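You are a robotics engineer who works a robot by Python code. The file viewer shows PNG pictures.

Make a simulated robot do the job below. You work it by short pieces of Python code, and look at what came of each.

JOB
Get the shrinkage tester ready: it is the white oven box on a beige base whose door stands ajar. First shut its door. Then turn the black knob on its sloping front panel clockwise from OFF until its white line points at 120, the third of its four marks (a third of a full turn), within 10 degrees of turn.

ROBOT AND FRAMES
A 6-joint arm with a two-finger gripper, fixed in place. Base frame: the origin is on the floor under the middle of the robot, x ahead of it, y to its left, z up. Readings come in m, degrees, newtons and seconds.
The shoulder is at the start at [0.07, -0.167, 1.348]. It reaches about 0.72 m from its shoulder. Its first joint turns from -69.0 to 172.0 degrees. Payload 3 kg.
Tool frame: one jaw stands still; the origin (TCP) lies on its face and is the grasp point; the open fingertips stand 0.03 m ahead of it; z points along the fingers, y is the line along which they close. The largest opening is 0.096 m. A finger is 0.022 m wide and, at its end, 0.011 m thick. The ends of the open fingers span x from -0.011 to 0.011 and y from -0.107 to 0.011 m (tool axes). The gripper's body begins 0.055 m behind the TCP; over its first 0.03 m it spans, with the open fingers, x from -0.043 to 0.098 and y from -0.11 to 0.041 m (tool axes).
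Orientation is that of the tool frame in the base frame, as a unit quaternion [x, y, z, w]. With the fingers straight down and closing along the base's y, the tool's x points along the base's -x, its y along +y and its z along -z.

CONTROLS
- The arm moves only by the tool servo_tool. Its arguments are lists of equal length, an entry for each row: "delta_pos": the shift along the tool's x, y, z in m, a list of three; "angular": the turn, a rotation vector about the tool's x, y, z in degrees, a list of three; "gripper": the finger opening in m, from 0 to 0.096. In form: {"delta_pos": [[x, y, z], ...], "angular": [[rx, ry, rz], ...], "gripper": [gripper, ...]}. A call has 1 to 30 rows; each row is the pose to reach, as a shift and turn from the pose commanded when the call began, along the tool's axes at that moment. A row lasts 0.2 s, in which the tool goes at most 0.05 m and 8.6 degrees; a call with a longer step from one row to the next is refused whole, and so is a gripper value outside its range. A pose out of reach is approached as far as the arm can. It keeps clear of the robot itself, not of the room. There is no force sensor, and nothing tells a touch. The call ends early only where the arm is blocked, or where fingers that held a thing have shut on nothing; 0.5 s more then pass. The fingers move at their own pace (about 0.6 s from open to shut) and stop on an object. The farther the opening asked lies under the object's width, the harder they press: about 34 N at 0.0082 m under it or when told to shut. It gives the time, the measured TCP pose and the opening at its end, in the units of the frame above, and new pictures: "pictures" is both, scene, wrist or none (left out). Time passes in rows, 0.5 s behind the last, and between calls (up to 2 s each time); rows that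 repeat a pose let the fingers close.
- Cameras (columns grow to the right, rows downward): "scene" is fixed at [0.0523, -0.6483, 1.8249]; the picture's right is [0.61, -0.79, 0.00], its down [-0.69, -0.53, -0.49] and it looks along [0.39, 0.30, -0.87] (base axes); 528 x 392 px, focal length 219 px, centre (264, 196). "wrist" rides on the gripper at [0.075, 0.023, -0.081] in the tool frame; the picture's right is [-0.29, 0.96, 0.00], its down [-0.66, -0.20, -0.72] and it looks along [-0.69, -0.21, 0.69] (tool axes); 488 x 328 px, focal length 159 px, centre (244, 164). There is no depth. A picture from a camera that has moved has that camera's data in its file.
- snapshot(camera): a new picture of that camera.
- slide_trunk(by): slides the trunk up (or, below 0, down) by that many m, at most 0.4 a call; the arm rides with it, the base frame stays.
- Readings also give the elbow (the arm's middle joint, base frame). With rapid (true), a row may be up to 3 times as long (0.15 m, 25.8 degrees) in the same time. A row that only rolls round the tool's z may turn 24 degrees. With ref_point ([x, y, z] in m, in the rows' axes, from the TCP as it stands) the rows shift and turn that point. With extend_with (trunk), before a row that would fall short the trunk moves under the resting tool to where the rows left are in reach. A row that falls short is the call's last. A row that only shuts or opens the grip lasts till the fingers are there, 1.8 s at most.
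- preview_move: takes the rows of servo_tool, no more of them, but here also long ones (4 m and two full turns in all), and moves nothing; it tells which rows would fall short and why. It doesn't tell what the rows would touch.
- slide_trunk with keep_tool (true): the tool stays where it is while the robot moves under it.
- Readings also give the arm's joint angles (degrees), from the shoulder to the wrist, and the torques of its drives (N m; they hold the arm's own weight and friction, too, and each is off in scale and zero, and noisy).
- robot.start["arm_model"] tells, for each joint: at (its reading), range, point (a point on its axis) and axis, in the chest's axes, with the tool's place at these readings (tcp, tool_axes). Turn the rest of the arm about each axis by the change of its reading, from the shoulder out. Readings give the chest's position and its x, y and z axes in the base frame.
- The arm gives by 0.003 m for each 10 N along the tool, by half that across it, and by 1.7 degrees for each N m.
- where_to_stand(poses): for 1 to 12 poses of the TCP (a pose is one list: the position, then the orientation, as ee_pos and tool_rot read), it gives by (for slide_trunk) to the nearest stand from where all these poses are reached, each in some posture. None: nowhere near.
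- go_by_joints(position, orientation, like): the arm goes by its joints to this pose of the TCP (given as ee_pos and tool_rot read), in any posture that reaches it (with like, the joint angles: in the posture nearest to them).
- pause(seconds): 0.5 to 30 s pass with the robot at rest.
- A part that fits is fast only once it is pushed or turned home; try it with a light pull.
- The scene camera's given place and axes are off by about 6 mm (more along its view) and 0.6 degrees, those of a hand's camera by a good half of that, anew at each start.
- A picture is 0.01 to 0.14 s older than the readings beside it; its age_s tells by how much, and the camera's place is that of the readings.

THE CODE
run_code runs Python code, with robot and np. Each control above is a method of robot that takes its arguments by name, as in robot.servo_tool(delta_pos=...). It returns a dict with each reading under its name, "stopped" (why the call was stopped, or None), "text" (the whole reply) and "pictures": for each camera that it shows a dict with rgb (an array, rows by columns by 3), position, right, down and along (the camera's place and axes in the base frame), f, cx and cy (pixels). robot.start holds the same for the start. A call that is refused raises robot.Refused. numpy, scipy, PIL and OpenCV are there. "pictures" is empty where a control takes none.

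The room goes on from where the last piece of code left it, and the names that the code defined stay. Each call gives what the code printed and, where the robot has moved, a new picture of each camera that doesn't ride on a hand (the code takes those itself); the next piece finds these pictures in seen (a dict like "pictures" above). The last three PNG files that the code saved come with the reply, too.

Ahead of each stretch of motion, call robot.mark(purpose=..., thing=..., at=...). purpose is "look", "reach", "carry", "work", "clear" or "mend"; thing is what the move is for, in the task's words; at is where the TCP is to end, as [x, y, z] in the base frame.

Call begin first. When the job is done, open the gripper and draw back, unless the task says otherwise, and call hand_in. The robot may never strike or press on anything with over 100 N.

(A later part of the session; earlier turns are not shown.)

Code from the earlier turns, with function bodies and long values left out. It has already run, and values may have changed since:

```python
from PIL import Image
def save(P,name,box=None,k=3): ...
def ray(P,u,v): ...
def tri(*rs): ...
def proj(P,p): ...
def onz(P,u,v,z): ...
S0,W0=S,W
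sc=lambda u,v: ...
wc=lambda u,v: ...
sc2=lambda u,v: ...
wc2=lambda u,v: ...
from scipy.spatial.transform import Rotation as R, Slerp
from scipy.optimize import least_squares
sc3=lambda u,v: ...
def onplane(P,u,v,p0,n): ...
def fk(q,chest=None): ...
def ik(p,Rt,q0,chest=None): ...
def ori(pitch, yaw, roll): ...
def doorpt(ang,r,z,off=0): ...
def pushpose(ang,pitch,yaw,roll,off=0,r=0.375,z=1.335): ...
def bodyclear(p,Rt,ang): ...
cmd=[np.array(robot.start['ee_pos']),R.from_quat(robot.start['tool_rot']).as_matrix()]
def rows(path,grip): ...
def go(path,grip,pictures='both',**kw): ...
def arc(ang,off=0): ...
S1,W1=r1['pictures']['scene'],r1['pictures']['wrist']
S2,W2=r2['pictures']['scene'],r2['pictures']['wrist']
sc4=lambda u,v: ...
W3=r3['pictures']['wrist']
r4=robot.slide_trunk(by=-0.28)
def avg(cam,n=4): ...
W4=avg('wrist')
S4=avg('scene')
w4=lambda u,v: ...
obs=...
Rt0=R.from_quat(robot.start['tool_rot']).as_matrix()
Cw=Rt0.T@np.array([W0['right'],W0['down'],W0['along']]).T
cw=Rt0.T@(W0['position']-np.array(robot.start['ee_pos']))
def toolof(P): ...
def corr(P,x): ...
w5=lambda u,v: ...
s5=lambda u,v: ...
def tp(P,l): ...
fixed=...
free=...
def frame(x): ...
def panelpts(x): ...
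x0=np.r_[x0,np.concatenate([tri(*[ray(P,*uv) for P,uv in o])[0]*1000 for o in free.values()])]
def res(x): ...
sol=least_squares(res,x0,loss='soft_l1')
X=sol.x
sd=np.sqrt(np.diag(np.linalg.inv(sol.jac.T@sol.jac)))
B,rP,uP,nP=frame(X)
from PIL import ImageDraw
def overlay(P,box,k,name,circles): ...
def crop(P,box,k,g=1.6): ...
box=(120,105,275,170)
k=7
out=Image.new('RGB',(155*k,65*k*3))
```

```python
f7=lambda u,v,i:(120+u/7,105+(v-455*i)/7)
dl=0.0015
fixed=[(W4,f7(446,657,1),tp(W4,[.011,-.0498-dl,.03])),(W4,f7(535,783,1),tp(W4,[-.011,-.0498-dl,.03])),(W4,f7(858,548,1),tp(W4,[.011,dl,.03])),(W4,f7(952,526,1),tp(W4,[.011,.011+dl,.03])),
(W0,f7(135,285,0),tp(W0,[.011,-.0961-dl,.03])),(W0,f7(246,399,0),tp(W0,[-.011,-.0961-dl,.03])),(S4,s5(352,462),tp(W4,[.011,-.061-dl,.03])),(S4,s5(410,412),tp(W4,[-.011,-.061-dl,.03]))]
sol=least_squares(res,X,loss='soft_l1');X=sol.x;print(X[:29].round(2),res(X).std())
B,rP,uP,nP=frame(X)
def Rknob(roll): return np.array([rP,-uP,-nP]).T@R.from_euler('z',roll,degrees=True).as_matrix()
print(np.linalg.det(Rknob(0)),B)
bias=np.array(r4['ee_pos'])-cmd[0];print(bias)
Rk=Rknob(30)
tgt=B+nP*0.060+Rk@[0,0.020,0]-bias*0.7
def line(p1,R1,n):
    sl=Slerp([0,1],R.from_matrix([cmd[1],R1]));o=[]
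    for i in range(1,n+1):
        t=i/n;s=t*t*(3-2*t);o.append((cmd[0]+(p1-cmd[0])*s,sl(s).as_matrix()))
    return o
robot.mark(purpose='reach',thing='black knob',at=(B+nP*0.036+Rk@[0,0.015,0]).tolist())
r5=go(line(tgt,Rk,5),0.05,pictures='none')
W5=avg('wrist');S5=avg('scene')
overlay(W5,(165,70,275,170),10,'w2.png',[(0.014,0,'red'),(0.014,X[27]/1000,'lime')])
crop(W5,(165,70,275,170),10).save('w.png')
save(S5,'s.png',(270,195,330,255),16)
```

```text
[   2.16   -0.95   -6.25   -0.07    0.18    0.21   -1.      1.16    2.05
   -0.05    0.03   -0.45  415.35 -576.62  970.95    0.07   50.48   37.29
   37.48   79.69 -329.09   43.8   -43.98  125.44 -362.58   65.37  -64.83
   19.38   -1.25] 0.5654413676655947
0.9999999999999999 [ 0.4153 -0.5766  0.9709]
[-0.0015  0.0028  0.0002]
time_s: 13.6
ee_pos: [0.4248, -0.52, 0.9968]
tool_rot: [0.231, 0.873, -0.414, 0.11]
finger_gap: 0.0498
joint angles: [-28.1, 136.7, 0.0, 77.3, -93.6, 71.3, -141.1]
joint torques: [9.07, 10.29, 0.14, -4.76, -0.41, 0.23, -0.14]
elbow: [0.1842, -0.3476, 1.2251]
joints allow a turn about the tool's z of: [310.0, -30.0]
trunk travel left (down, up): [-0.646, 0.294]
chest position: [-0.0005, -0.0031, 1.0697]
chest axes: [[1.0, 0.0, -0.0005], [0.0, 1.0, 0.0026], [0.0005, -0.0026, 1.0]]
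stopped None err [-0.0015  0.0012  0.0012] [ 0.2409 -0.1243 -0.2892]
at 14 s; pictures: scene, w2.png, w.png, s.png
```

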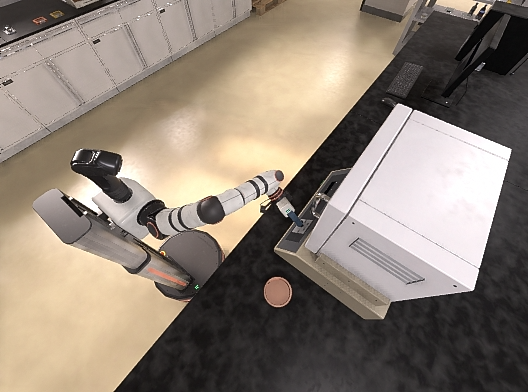

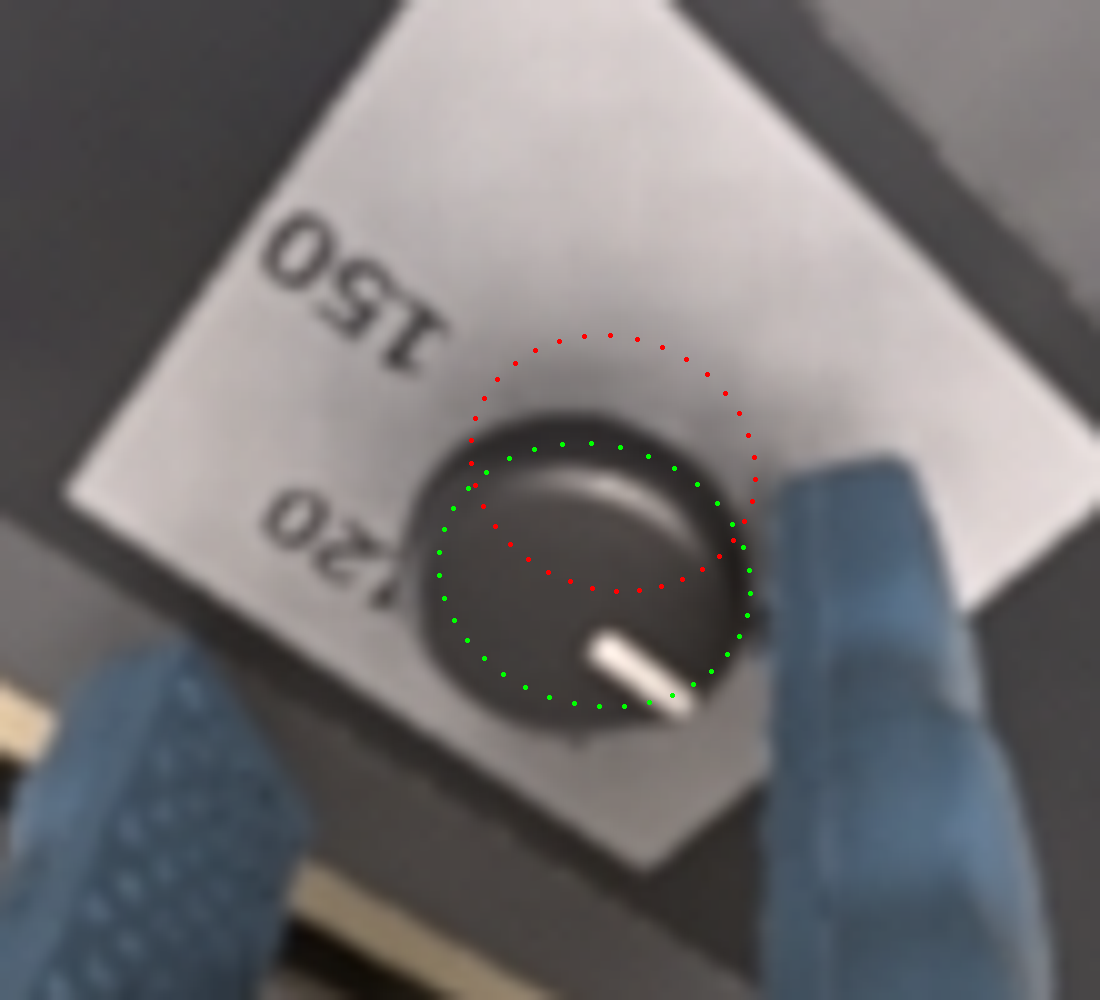

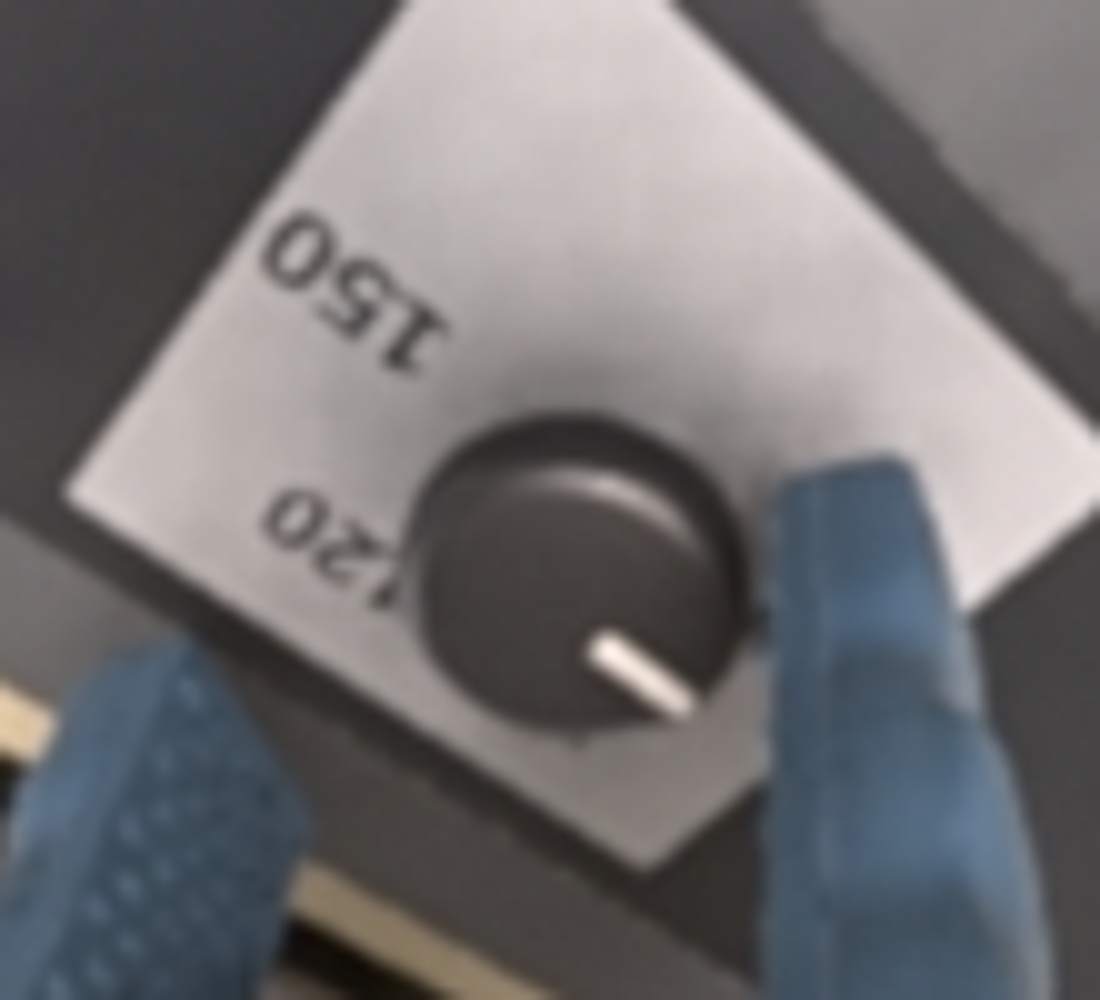

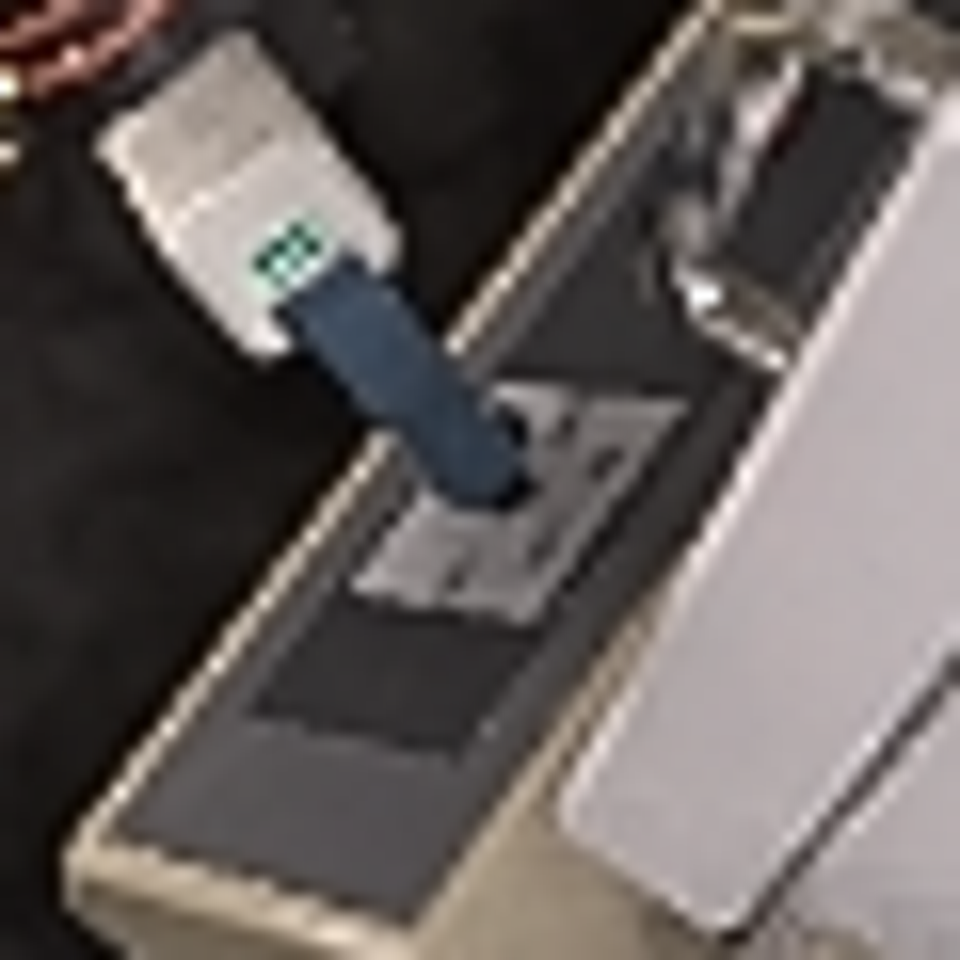

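```python
import cv2
from scipy.ndimage import map_coordinates
def plate_pose(P,B0,verbose=True):
    # refine plate centre + in-plane angle from its edges in one wrist picture
    Q=corr(P,X);g=np.asarray(P['rgb']).astype(float);gr=g[...,0]
    def pt(z,i,j):
        a=np.radians(z[3]);return B0+z[:3]/1000+(rP*np.cos(a)+uP*np.sin(a))*i+(uP*np.cos(a)-rP*np.sin(a))*j
    z=np.zeros(4);hs=0.0374
    for it in range(3):
        E=[]
        for (a,b) in [((1,1),(1,-1)),((1,-1),(-1,-1)),((-1,-1),(-1,1)),((-1,1),(1,1))]:
            a=np.array(a)*hs;b=np.array(b)*hs
            A,Bb=proj(Q,pt(z,*a)),proj(Q,pt(z,*b));d=(Bb-A)/np.linalg.norm(Bb-A);nn=np.array([-d[1],d[0]])
            if nn@(proj(Q,pt(z,0,0))-A)<0:nn=-nn
            for t in np.linspace(.08,.92,22):
                c=A+(Bb-A)*t;s=np.linspace(-3.5,3.5,71);xy=c+s[:,None]*nn-0.5
                v=map_coordinates(gr,[xy[:,1],xy[:,0]],order=3);vb=map_coordinates(g[...,2],[xy[:,1],xy[:,0]],order=1)
                if (vb-v).max()>10 or v[-1]-v[0]<18: continue
                E.append((a,b,c+s[np.argmax(np.gradient(v))]*nn))
        def f(z):
            o=[]
            for a,b,e in E:
                A,Bb=proj(Q,pt(z,*a)),proj(Q,pt(z,*b));d=(Bb-A)/np.linalg.norm(Bb-A);o.append(d[0]*(e-A)[1]-d[1]*(e-A)[0])
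            return np.array(o)
        z=least_squares(f,z,loss='soft_l1',f_scale=0.3).x
    if verbose:print('plate',z,len(E),f(z).std())
    return B0+z[:3]/1000,z[3]
B4,_=plate_pose(W4,B);B5,_=plate_pose(W5,B)
w6=lambda u,v:(165+u/10,70+v/10)
p5,R5=toolof(W5);print('centre in tool',R5.T@(B5-p5))
for P,Bc,uvs in ((W4,B4,[w4(490,628),w4(574,692)]),(W5,B5,[w6(593,643),w6(690,711)])):
  for h in (0.018,0.020,0.022,0.024):
    e=[onplane(corr(P,X),*uv,Bc+nP*h,nP)-Bc for uv in uvs];print(h,[(round(k@rP*1000,1),round(k@uP*1000,1)) for k in e])
B=B5
overlay(W5,(195,95,255,155),16,'w2.png',[(0.015,0.015,'red'),(0.014,0.021,'lime')])
```

```text
plate [-0.0996  0.6338  0.3152 -0.0335] 79 0.06832601415416148
plate [-0.9815  1.1272  2.4352 -0.0574] 77 0.07345257628438275
centre in tool [ 0.0003 -0.0205  0.0578]
0.018 [(np.float64(-4.0), np.float64(3.1)), (np.float64(-15.5), np.float64(2.7))]
0.02 [(np.float64(-3.5), np.float64(2.0)), (np.float64(-14.8), np.float64(1.6))]
0.022 [(np.float64(-2.9), np.float64(0.9)), (np.float64(-14.2), np.float64(0.5))]
0.024 [(np.float64(-2.4), np.float64(-0.2)), (np.float64(-13.5), np.float64(-0.6))]
0.018 [(np.float64(-4.4), np.float64(3.4)), (np.float64(-16.1), np.float64(3.2))]
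0.02 [(np.float64(-3.6), np.float64(2.1)), (np.float64(-15.1), np.float64(1.9))]
0.022 [(np.float64(-2.8), np.float64(0.9)), (np.float64(-14.2), np.float64(0.7))]
0.024 [(np.float64(-2.1), np.float64(-0.4)), (np.float64(-13.2), np.float64(-0.6))]
at 14 s; pictures: w2.png
```

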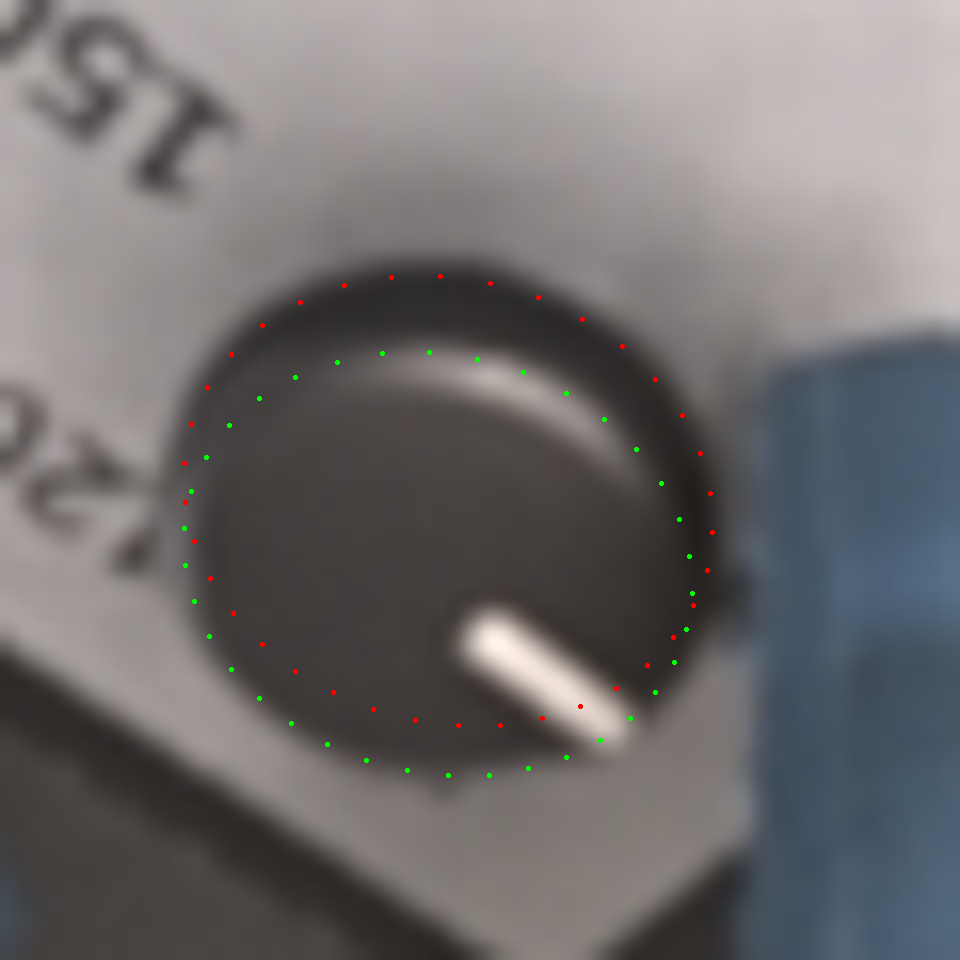

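```python
p0_,R0_=cmd[0].copy(),cmd[1].copy()
offs=[(0,-0.0015,0.005),(0.0002,-0.0035,0.013),(0.0003,-0.0045,0.020),(0.0003,-0.0058,0.0228),(0.0003,-0.0058,0.0228)]
r6=go([(p0_+R0_@np.array(o),R0_) for o in offs],[0.05,0.047,0.043,0.038,0.020],pictures='none')
W6=avg('wrist');B6,_=plate_pose(W6,B);p6,R6=toolof(W6);print('centre in tool',R6.T@(B6-p6))
crop(W6,(160,70,290,180),9).save('w.png')
```

```text
time_s: 15.2
ee_pos: [0.4224, -0.5406, 0.9858]
tool_rot: [0.234, 0.873, -0.413, 0.108]
finger_gap: 0.0311
joint angles: [-29.9, 134.0, 0.0, 74.0, -94.9, 69.7, -143.0]
joint torques: [8.42, 9.46, 0.14, -4.48, -0.2, 0.12, -0.2]
elbow: [0.1839, -0.3554, 1.2143]
joints allow a turn about the tool's z of: [310.0, -30.0]
trunk travel left (down, up): [-0.646, 0.294]
chest position: [-0.0006, -0.0029, 1.0697]
chest axes: [[1.0, 0.0, -0.0005], [0.0, 1.0, 0.0024], [0.0005, -0.0024, 1.0]]
stopped None err [-0.0008  0.0013  0.0009] [ 0.2323  0.2445 -0.0704]
plate [-0.0492 -1.2254 -0.5444 -0.0249] 66 0.06868631078247739
centre in tool [ 0.0001 -0.0151  0.0352]
at 15 s; pictures: scene, w.png
```

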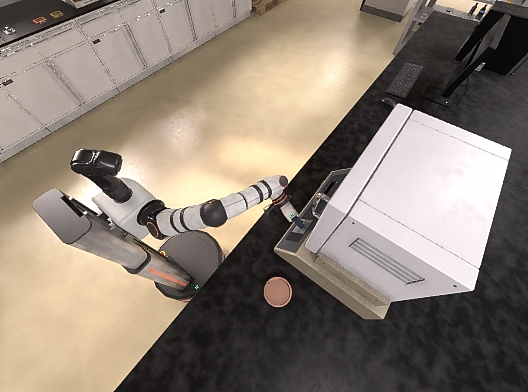

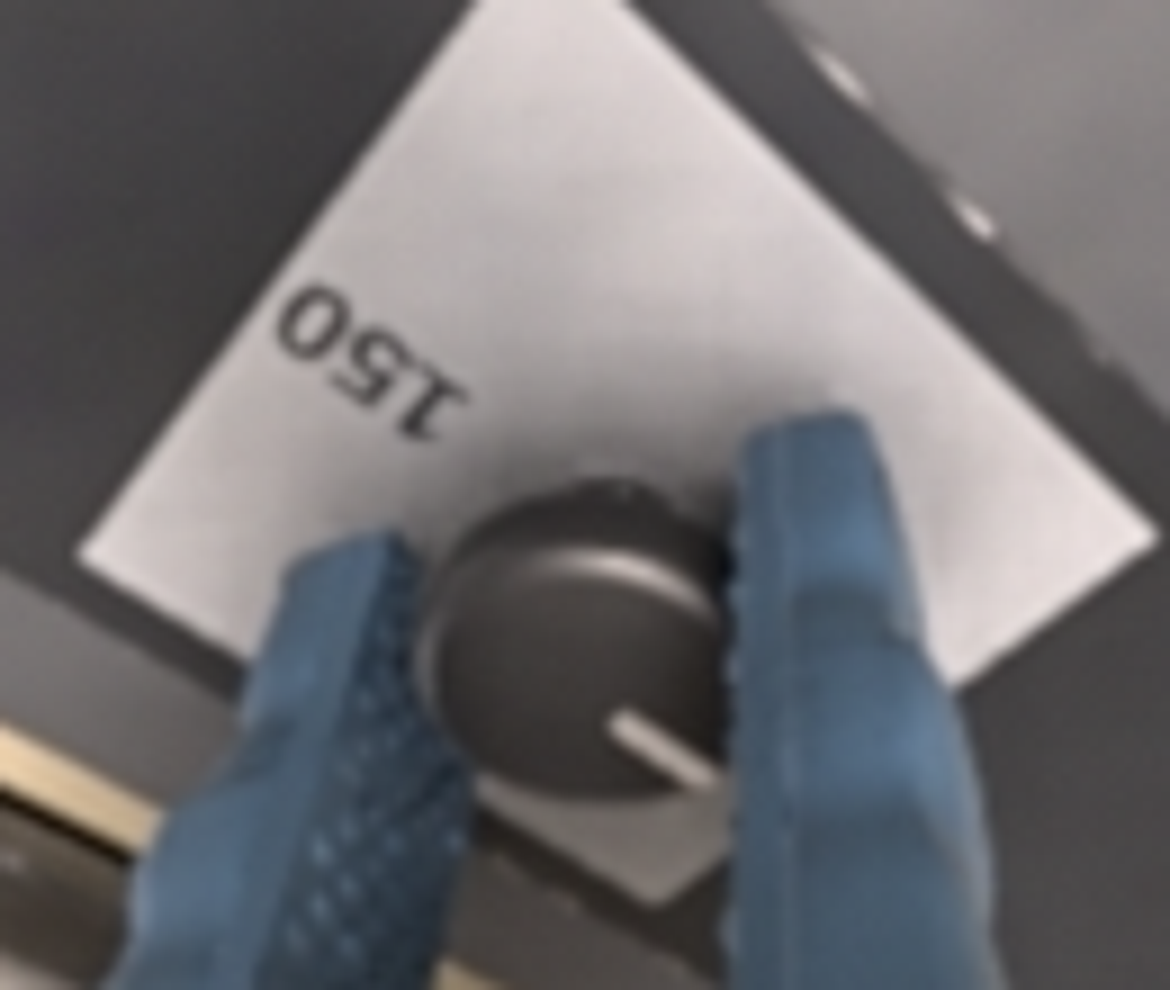

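```python
def rect(P,Bc,h,half=0.045,n=450):
    Q=corr(P,X);s=np.linspace(-half,half,n);I,J=np.meshgrid(s,-s)
    q=Bc+nP*h+I[...,None]*rP+J[...,None]*uP-Q['position'];z=q@Q['along']
    u=Q['cx']+Q['f']*(q@Q['right'])/z-.5;v=Q['cy']+Q['f']*(q@Q['down'])/z-.5
    return np.stack([map_coordinates(np.asarray(P['rgb'],float)[...,c],[v,u],order=3) for c in range(3)],-1),I,J
def lineangle(P,Bc):
    im,I,J=rect(P,Bc,0.023);rr=np.hypot(I,J);g=im[...,0];m=(rr>0.004)&(rr<0.0115)
    th=(g[m].max()+np.median(g[m]))/2;w=np.clip(g-th,0,None)*m
    ci,cj=(I*w).sum()/w.sum(),(J*w).sum()/w.sum()
    m=(rr<0.015)&(np.hypot(I-ci,J-cj)<0.008)&(im[...,2]-g<10);w=np.clip(g-th,0,None)*m
    C=np.cov([I.ravel(),J.ravel()],aweights=w.ravel());e=np.linalg.eigh(C)[1][:,1];e*=np.sign(e@[ci,cj])
    return np.degrees(np.arctan2(cj,-ci)),np.degrees(np.arctan2(e[1],-e[0]))
print('line',lineangle(W5,B5),lineangle(W6,B6))
pg,Rg=cmd[0].copy(),cmd[1].copy();cl=np.array([0,-0.0153,0]);ax=pg+Rg@cl
def turned(a):
    r=Rg@R.from_euler('z',a,degrees=True).as_matrix();return ax-r@cl,r
angs=[3,9,18,28,38,49,60,71,82,92,102,111,117,120]
pt_=[turned(a) for a in angs]
pv=robot.preview_move(**rows(pt_,0.02))['text'];print(pv);assert 'every row' in pv
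robot.mark(purpose='work',thing='black knob',at=pt_[-1][0].tolist())
r7=go(pt_,0.02,pictures='none')
W7=avg('wrist');B7,a7=plate_pose(W7,B6);print('line',lineangle(W7,B7))
crop(W7,(160,70,290,180),8).save('w.png')
Image.fromarray(np.clip(np.hstack([rect(W7,B7,0)[0],rect(W7,B7,0.023)[0]])*1.5,0,255).astype(np.uint8)).save('r.png')
```

```text
line (np.float64(-0.5538357945572432), np.float64(0.9574207850908107)) (np.float64(1.3072255246796902), np.float64(0.5771107216970764))
every row is in reach
Traceback (most recent call last):
  File "code21", line 22, in <module>
    r7=go(pt_,0.02,pictures='none')
  File "code8", line 8, in go
    r=robot.servo_tool(**rows(path,grip),pictures=pictures,**kw)
Refused: row 3 steps farther than a row can; nothing moved
at 15 s; pictures: scene
```

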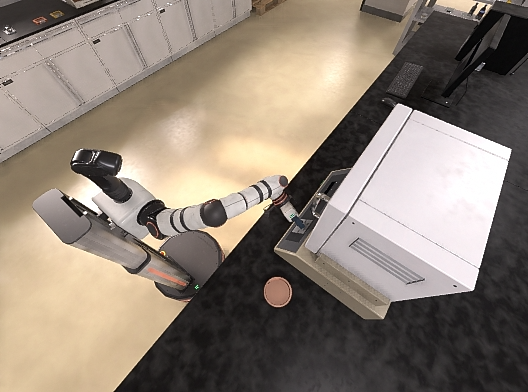

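```python
angs=[3]+list(np.linspace(9,111,14))+[117,120]
pt_=[turned(a) for a in angs]
robot.mark(purpose='work',thing='black knob',at=pt_[-1][0].tolist())
r7=go(pt_,0.02,pictures='none')
W7=avg('wrist');crop(W7,(160,70,290,180),8).save('w.png')
B7,a7=plate_pose(W7,B6);print('line',lineangle(W7,B7))
Image.fromarray(np.clip(np.hstack([rect(W7,B7,0)[0],rect(W7,B7,0.023)[0]])*1.5,0,255).astype(np.uint8)).save('r.png')
```

```text
time_s: 19.0
ee_pos: [0.4234, -0.558, 1.0063]
tool_rot: [0.874, 0.233, -0.11, 0.412]
finger_gap: 0.0311
joint angles: [-27.8, 132.8, 0.0, 70.0, -94.5, 70.0, -28.4]
joint torques: [7.28, 8.54, 0.06, -2.81, 0.23, 0.51, -0.11]
elbow: [0.1766, -0.3574, 1.2153]
joints allow a turn about the tool's z of: [200.0, -140.0]
trunk travel left (down, up): [-0.646, 0.294]
chest position: [-0.0002, -0.003, 1.0697]
chest axes: [[1.0, -0.0001, -0.0009], [0.0001, 1.0, 0.0025], [0.0009, -0.0025, 1.0]]
stopped None err [0.0002 0.0008 0.001 ] [ 0.0386 -0.063   0.1849]
plate [-0.7736  0.2475  0.0498 -0.0119] 62 0.13055803186181514
line (np.float64(122.22441700919322), np.float64(134.16283870851618))
at 19 s; pictures: scene, w.png, r.png
```

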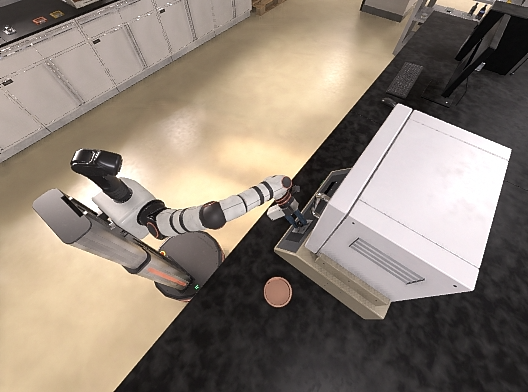

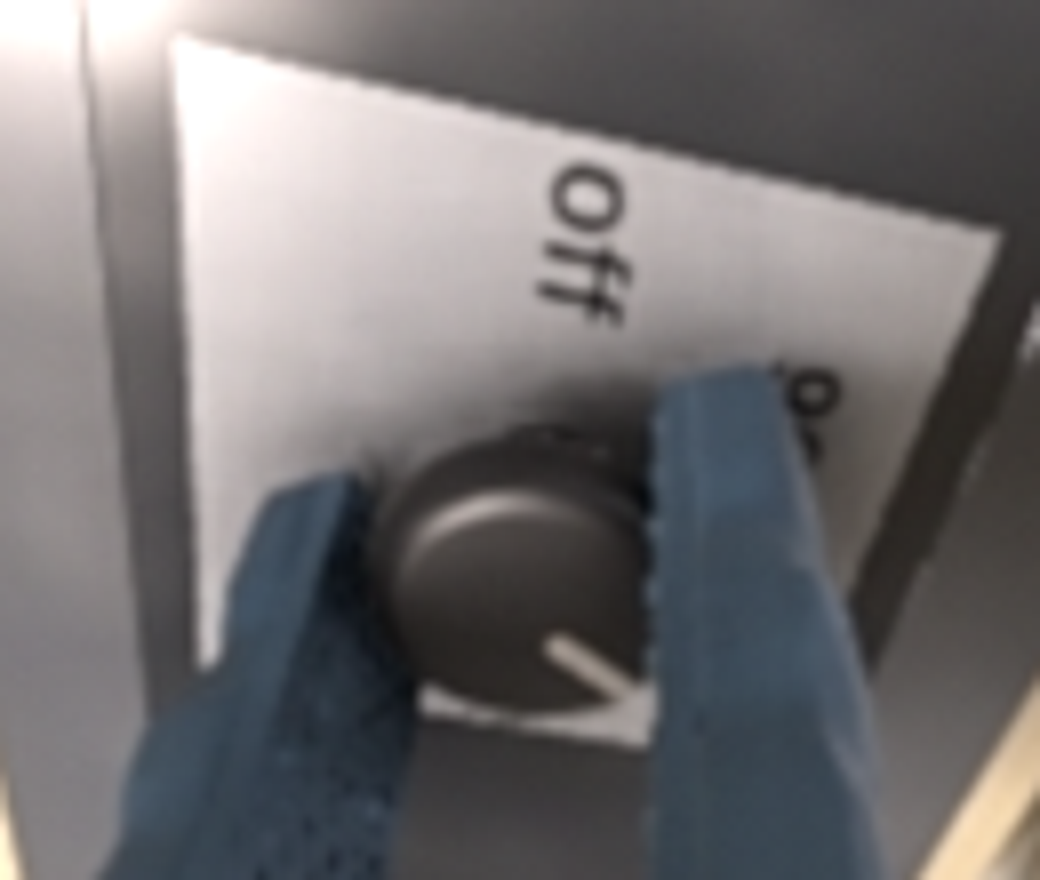

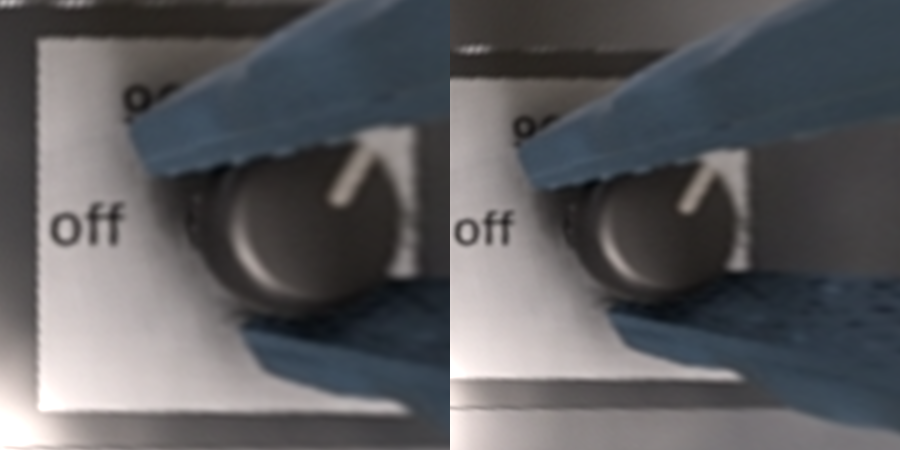

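```python
p0_,R0_=cmd[0].copy(),cmd[1].copy()
a=p0_+R0_@[0,0.004,0]
end=np.array([0.385,-0.43,1.09]);c1=a+nP*0.10
pth=[(p0_,R0_),(p0_+R0_@[0,0.003,-0.001],R0_)]
for i in range(1,10):
    t=i/9;s=t*t*(3-2*t);pth.append(((1-s)**2*a+2*s*(1-s)*c1+s*s*end,R0_))
g=[0.048,0.052,0.06,0.07,0.08,0.09]+[0.096]*5
print(ik(end,R0_,r7['joint angles'],r7['chest position'])[0])
pv=robot.preview_move(**rows(pth,g))['text'];print(pv);assert 'every row' in pv
robot.mark(purpose='clear',thing='black knob',at=end.tolist())
r8=go(pth,g,pictures='none')
W8=avg('wrist');S8=avg('scene');save(W8,'w.png',None,2.5);save(S8,'s.png',(240,70,528,340),4)
B8,a8=plate_pose(W8,B7);print('line',lineangle(W8,B8))
Image.fromarray(np.clip(np.hstack([rect(W8,B8,0)[0],rect(W8,B8,0.023)[0]])*1.3,0,255).astype(np.uint8)).save('r.png')
```

```text
[ -9.4748 147.0963   0.      92.0922 -83.9983  83.7069 -20.6199]
would fall short: row 11 (row 11: joint 2 at its end (1 is at the shoulder); short by 0.005 m and 0.0 degrees; the last pose is in reach with the trunk moved by 0.05 m; with extend_with the robot looks for a place from which the rows are in reach)
Traceback (most recent call last):
  File "code23", line 10, in <module>
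    pv=robot.preview_move(**rows(pth,g))['text'];print(pv);assert 'every row' in pv
                                                                  ^^^^^^^^^^^^^^^^^
AssertionError
at 19 s; pictures: scene
```

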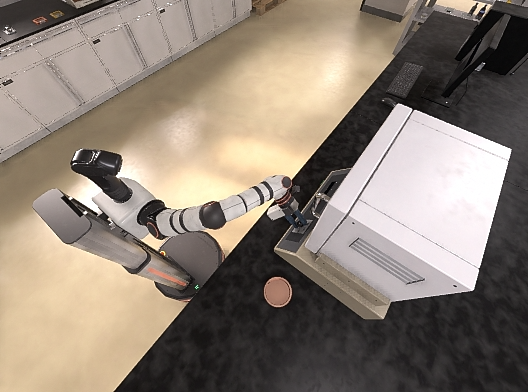

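```python
end=np.array([0.385,-0.447,1.075]);c1=a+nP*0.09
pth=[(p0_,R0_),(p0_+R0_@[0,0.003,-0.001],R0_)]
for i in range(1,9):
    t=i/8;s=t*t*(3-2*t);pth.append(((1-s)**2*a+2*s*(1-s)*c1+s*s*end,R0_))
g=[0.048,0.052,0.06,0.07,0.08,0.09]+[0.096]*4
pv=robot.preview_move(**rows(pth,g))['text'];print(pv);assert 'every row' in pv
robot.mark(purpose='clear',thing='black knob',at=end.tolist())
r8=go(pth,g,pictures='none')
W8=avg('wrist');S8=avg('scene');save(W8,'w.png',None,2.5);save(S8,'s.png',(240,70,528,340),4)
B8,a8=plate_pose(W8,B7);print('line',lineangle(W8,B8))
Image.fromarray(np.clip(np.hstack([rect(W8,B8,0)[0],rect(W8,B8,0.023)[0]])*1.3,0,255).astype(np.uint8)).save('r.png')
```

```text
every row is in reach
time_s: 22.3
ee_pos: [0.3843, -0.4449, 1.0766]
tool_rot: [0.874, 0.233, -0.109, 0.411]
finger_gap: 0.0958
joint angles: [-9.6, 143.6, 0.0, 92.6, -87.5, 83.7, -19.9]
joint torques: [6.81, 9.07, 0.23, -5.27, -0.14, 0.18, -0.2]
elbow: [0.1322, -0.3236, 1.2721]
joints allow a turn about the tool's z of: [190.0, -150.0]
trunk travel left (down, up): [-0.646, 0.294]
chest position: [-0.0006, -0.0027, 1.0697]
chest axes: [[1.0, 0.0, -0.0004], [0.0, 1.0, 0.0022], [0.0004, -0.0022, 1.0]]
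stopped None err [-0.0007  0.0021  0.0016] [0.1118 0.064  0.2196]
plate [ 1.261  -0.292   0.4418 -0.053 ] 88 0.3820772566171776
line (np.float64(120.07683313882723), np.float64(120.53587264204765))
at 22 s; pictures: scene, w.png, s.png, r.png
```

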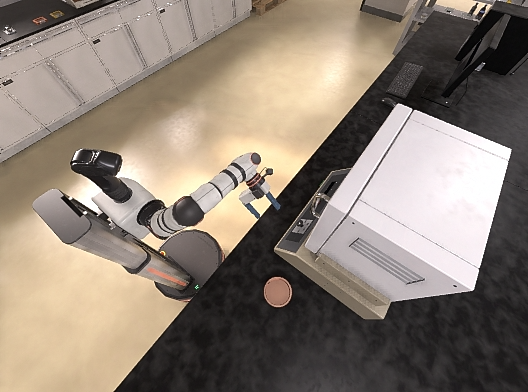

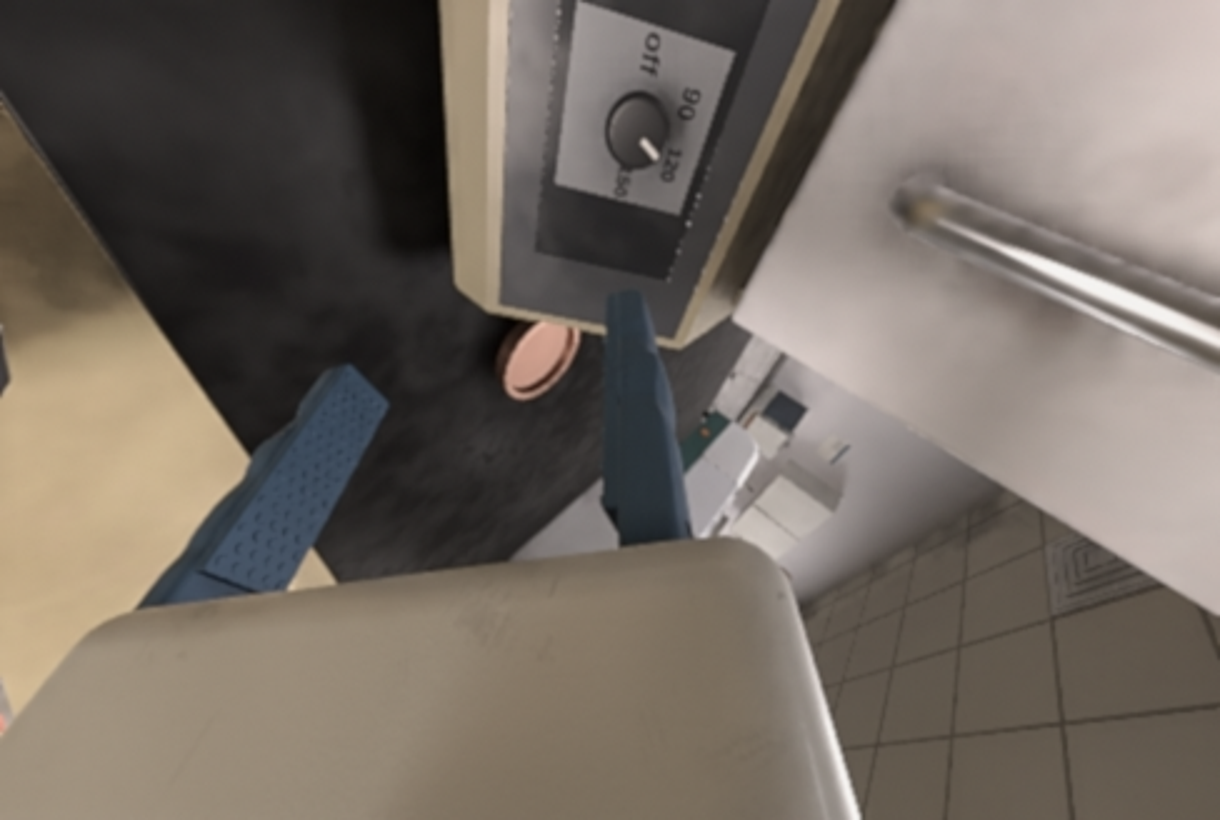

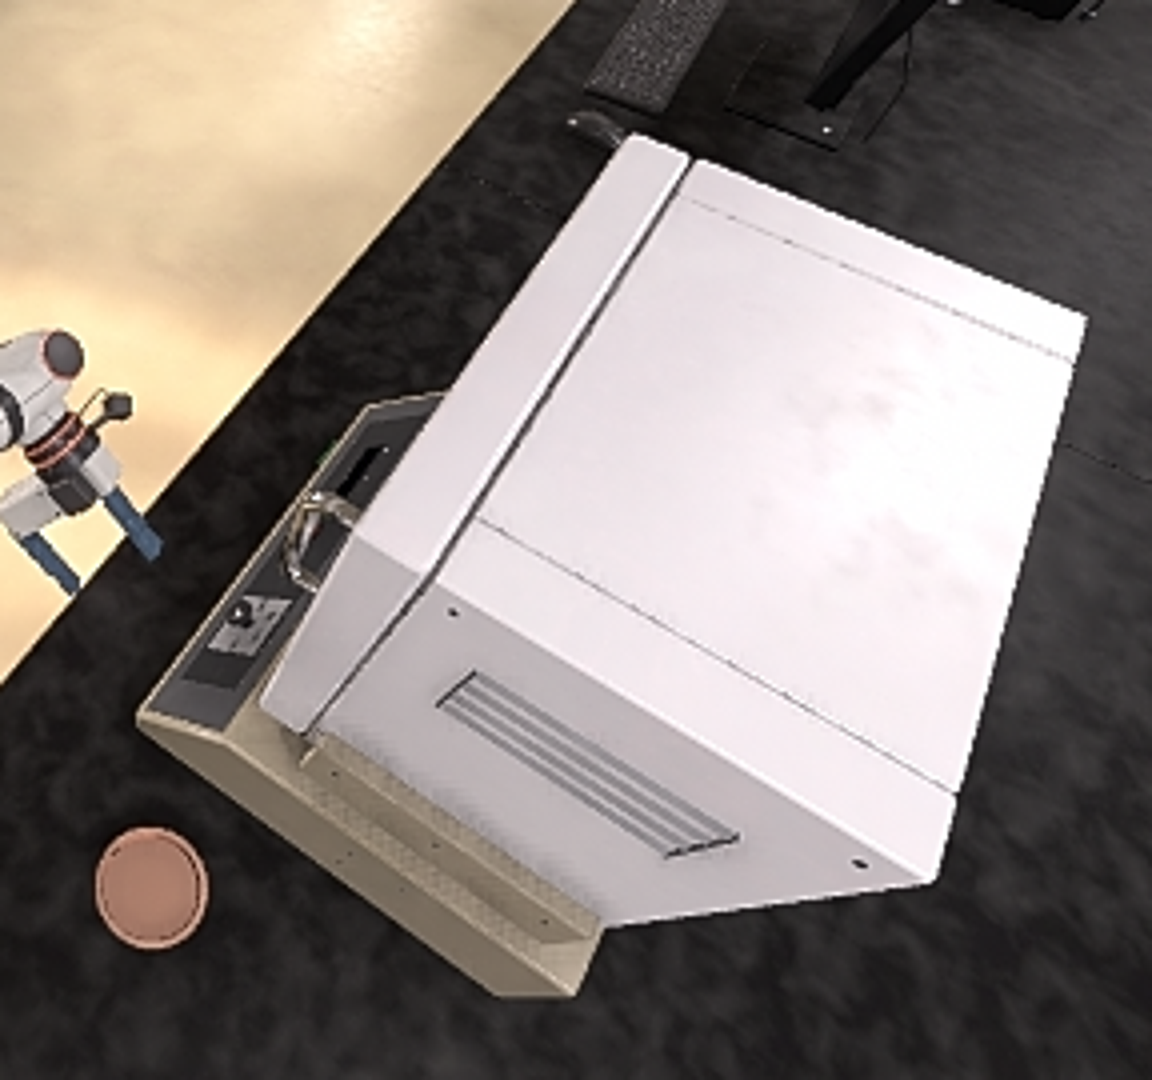

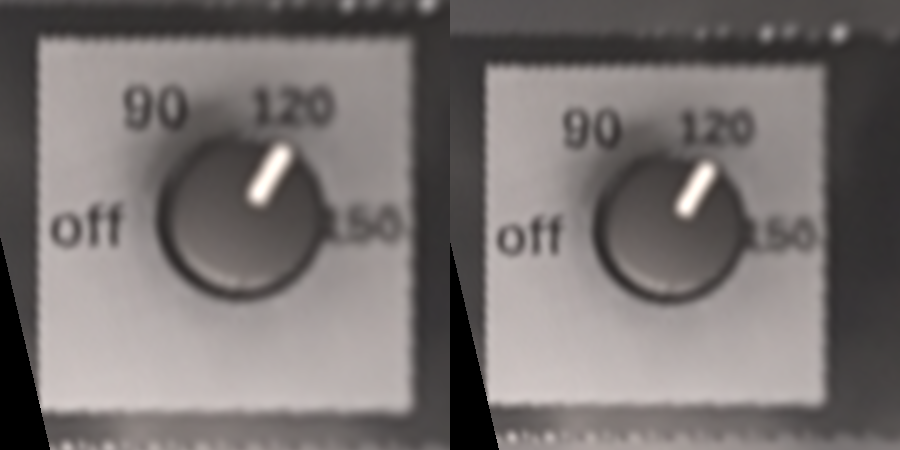

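Request:
hand_in()

```text
Handed in.
```

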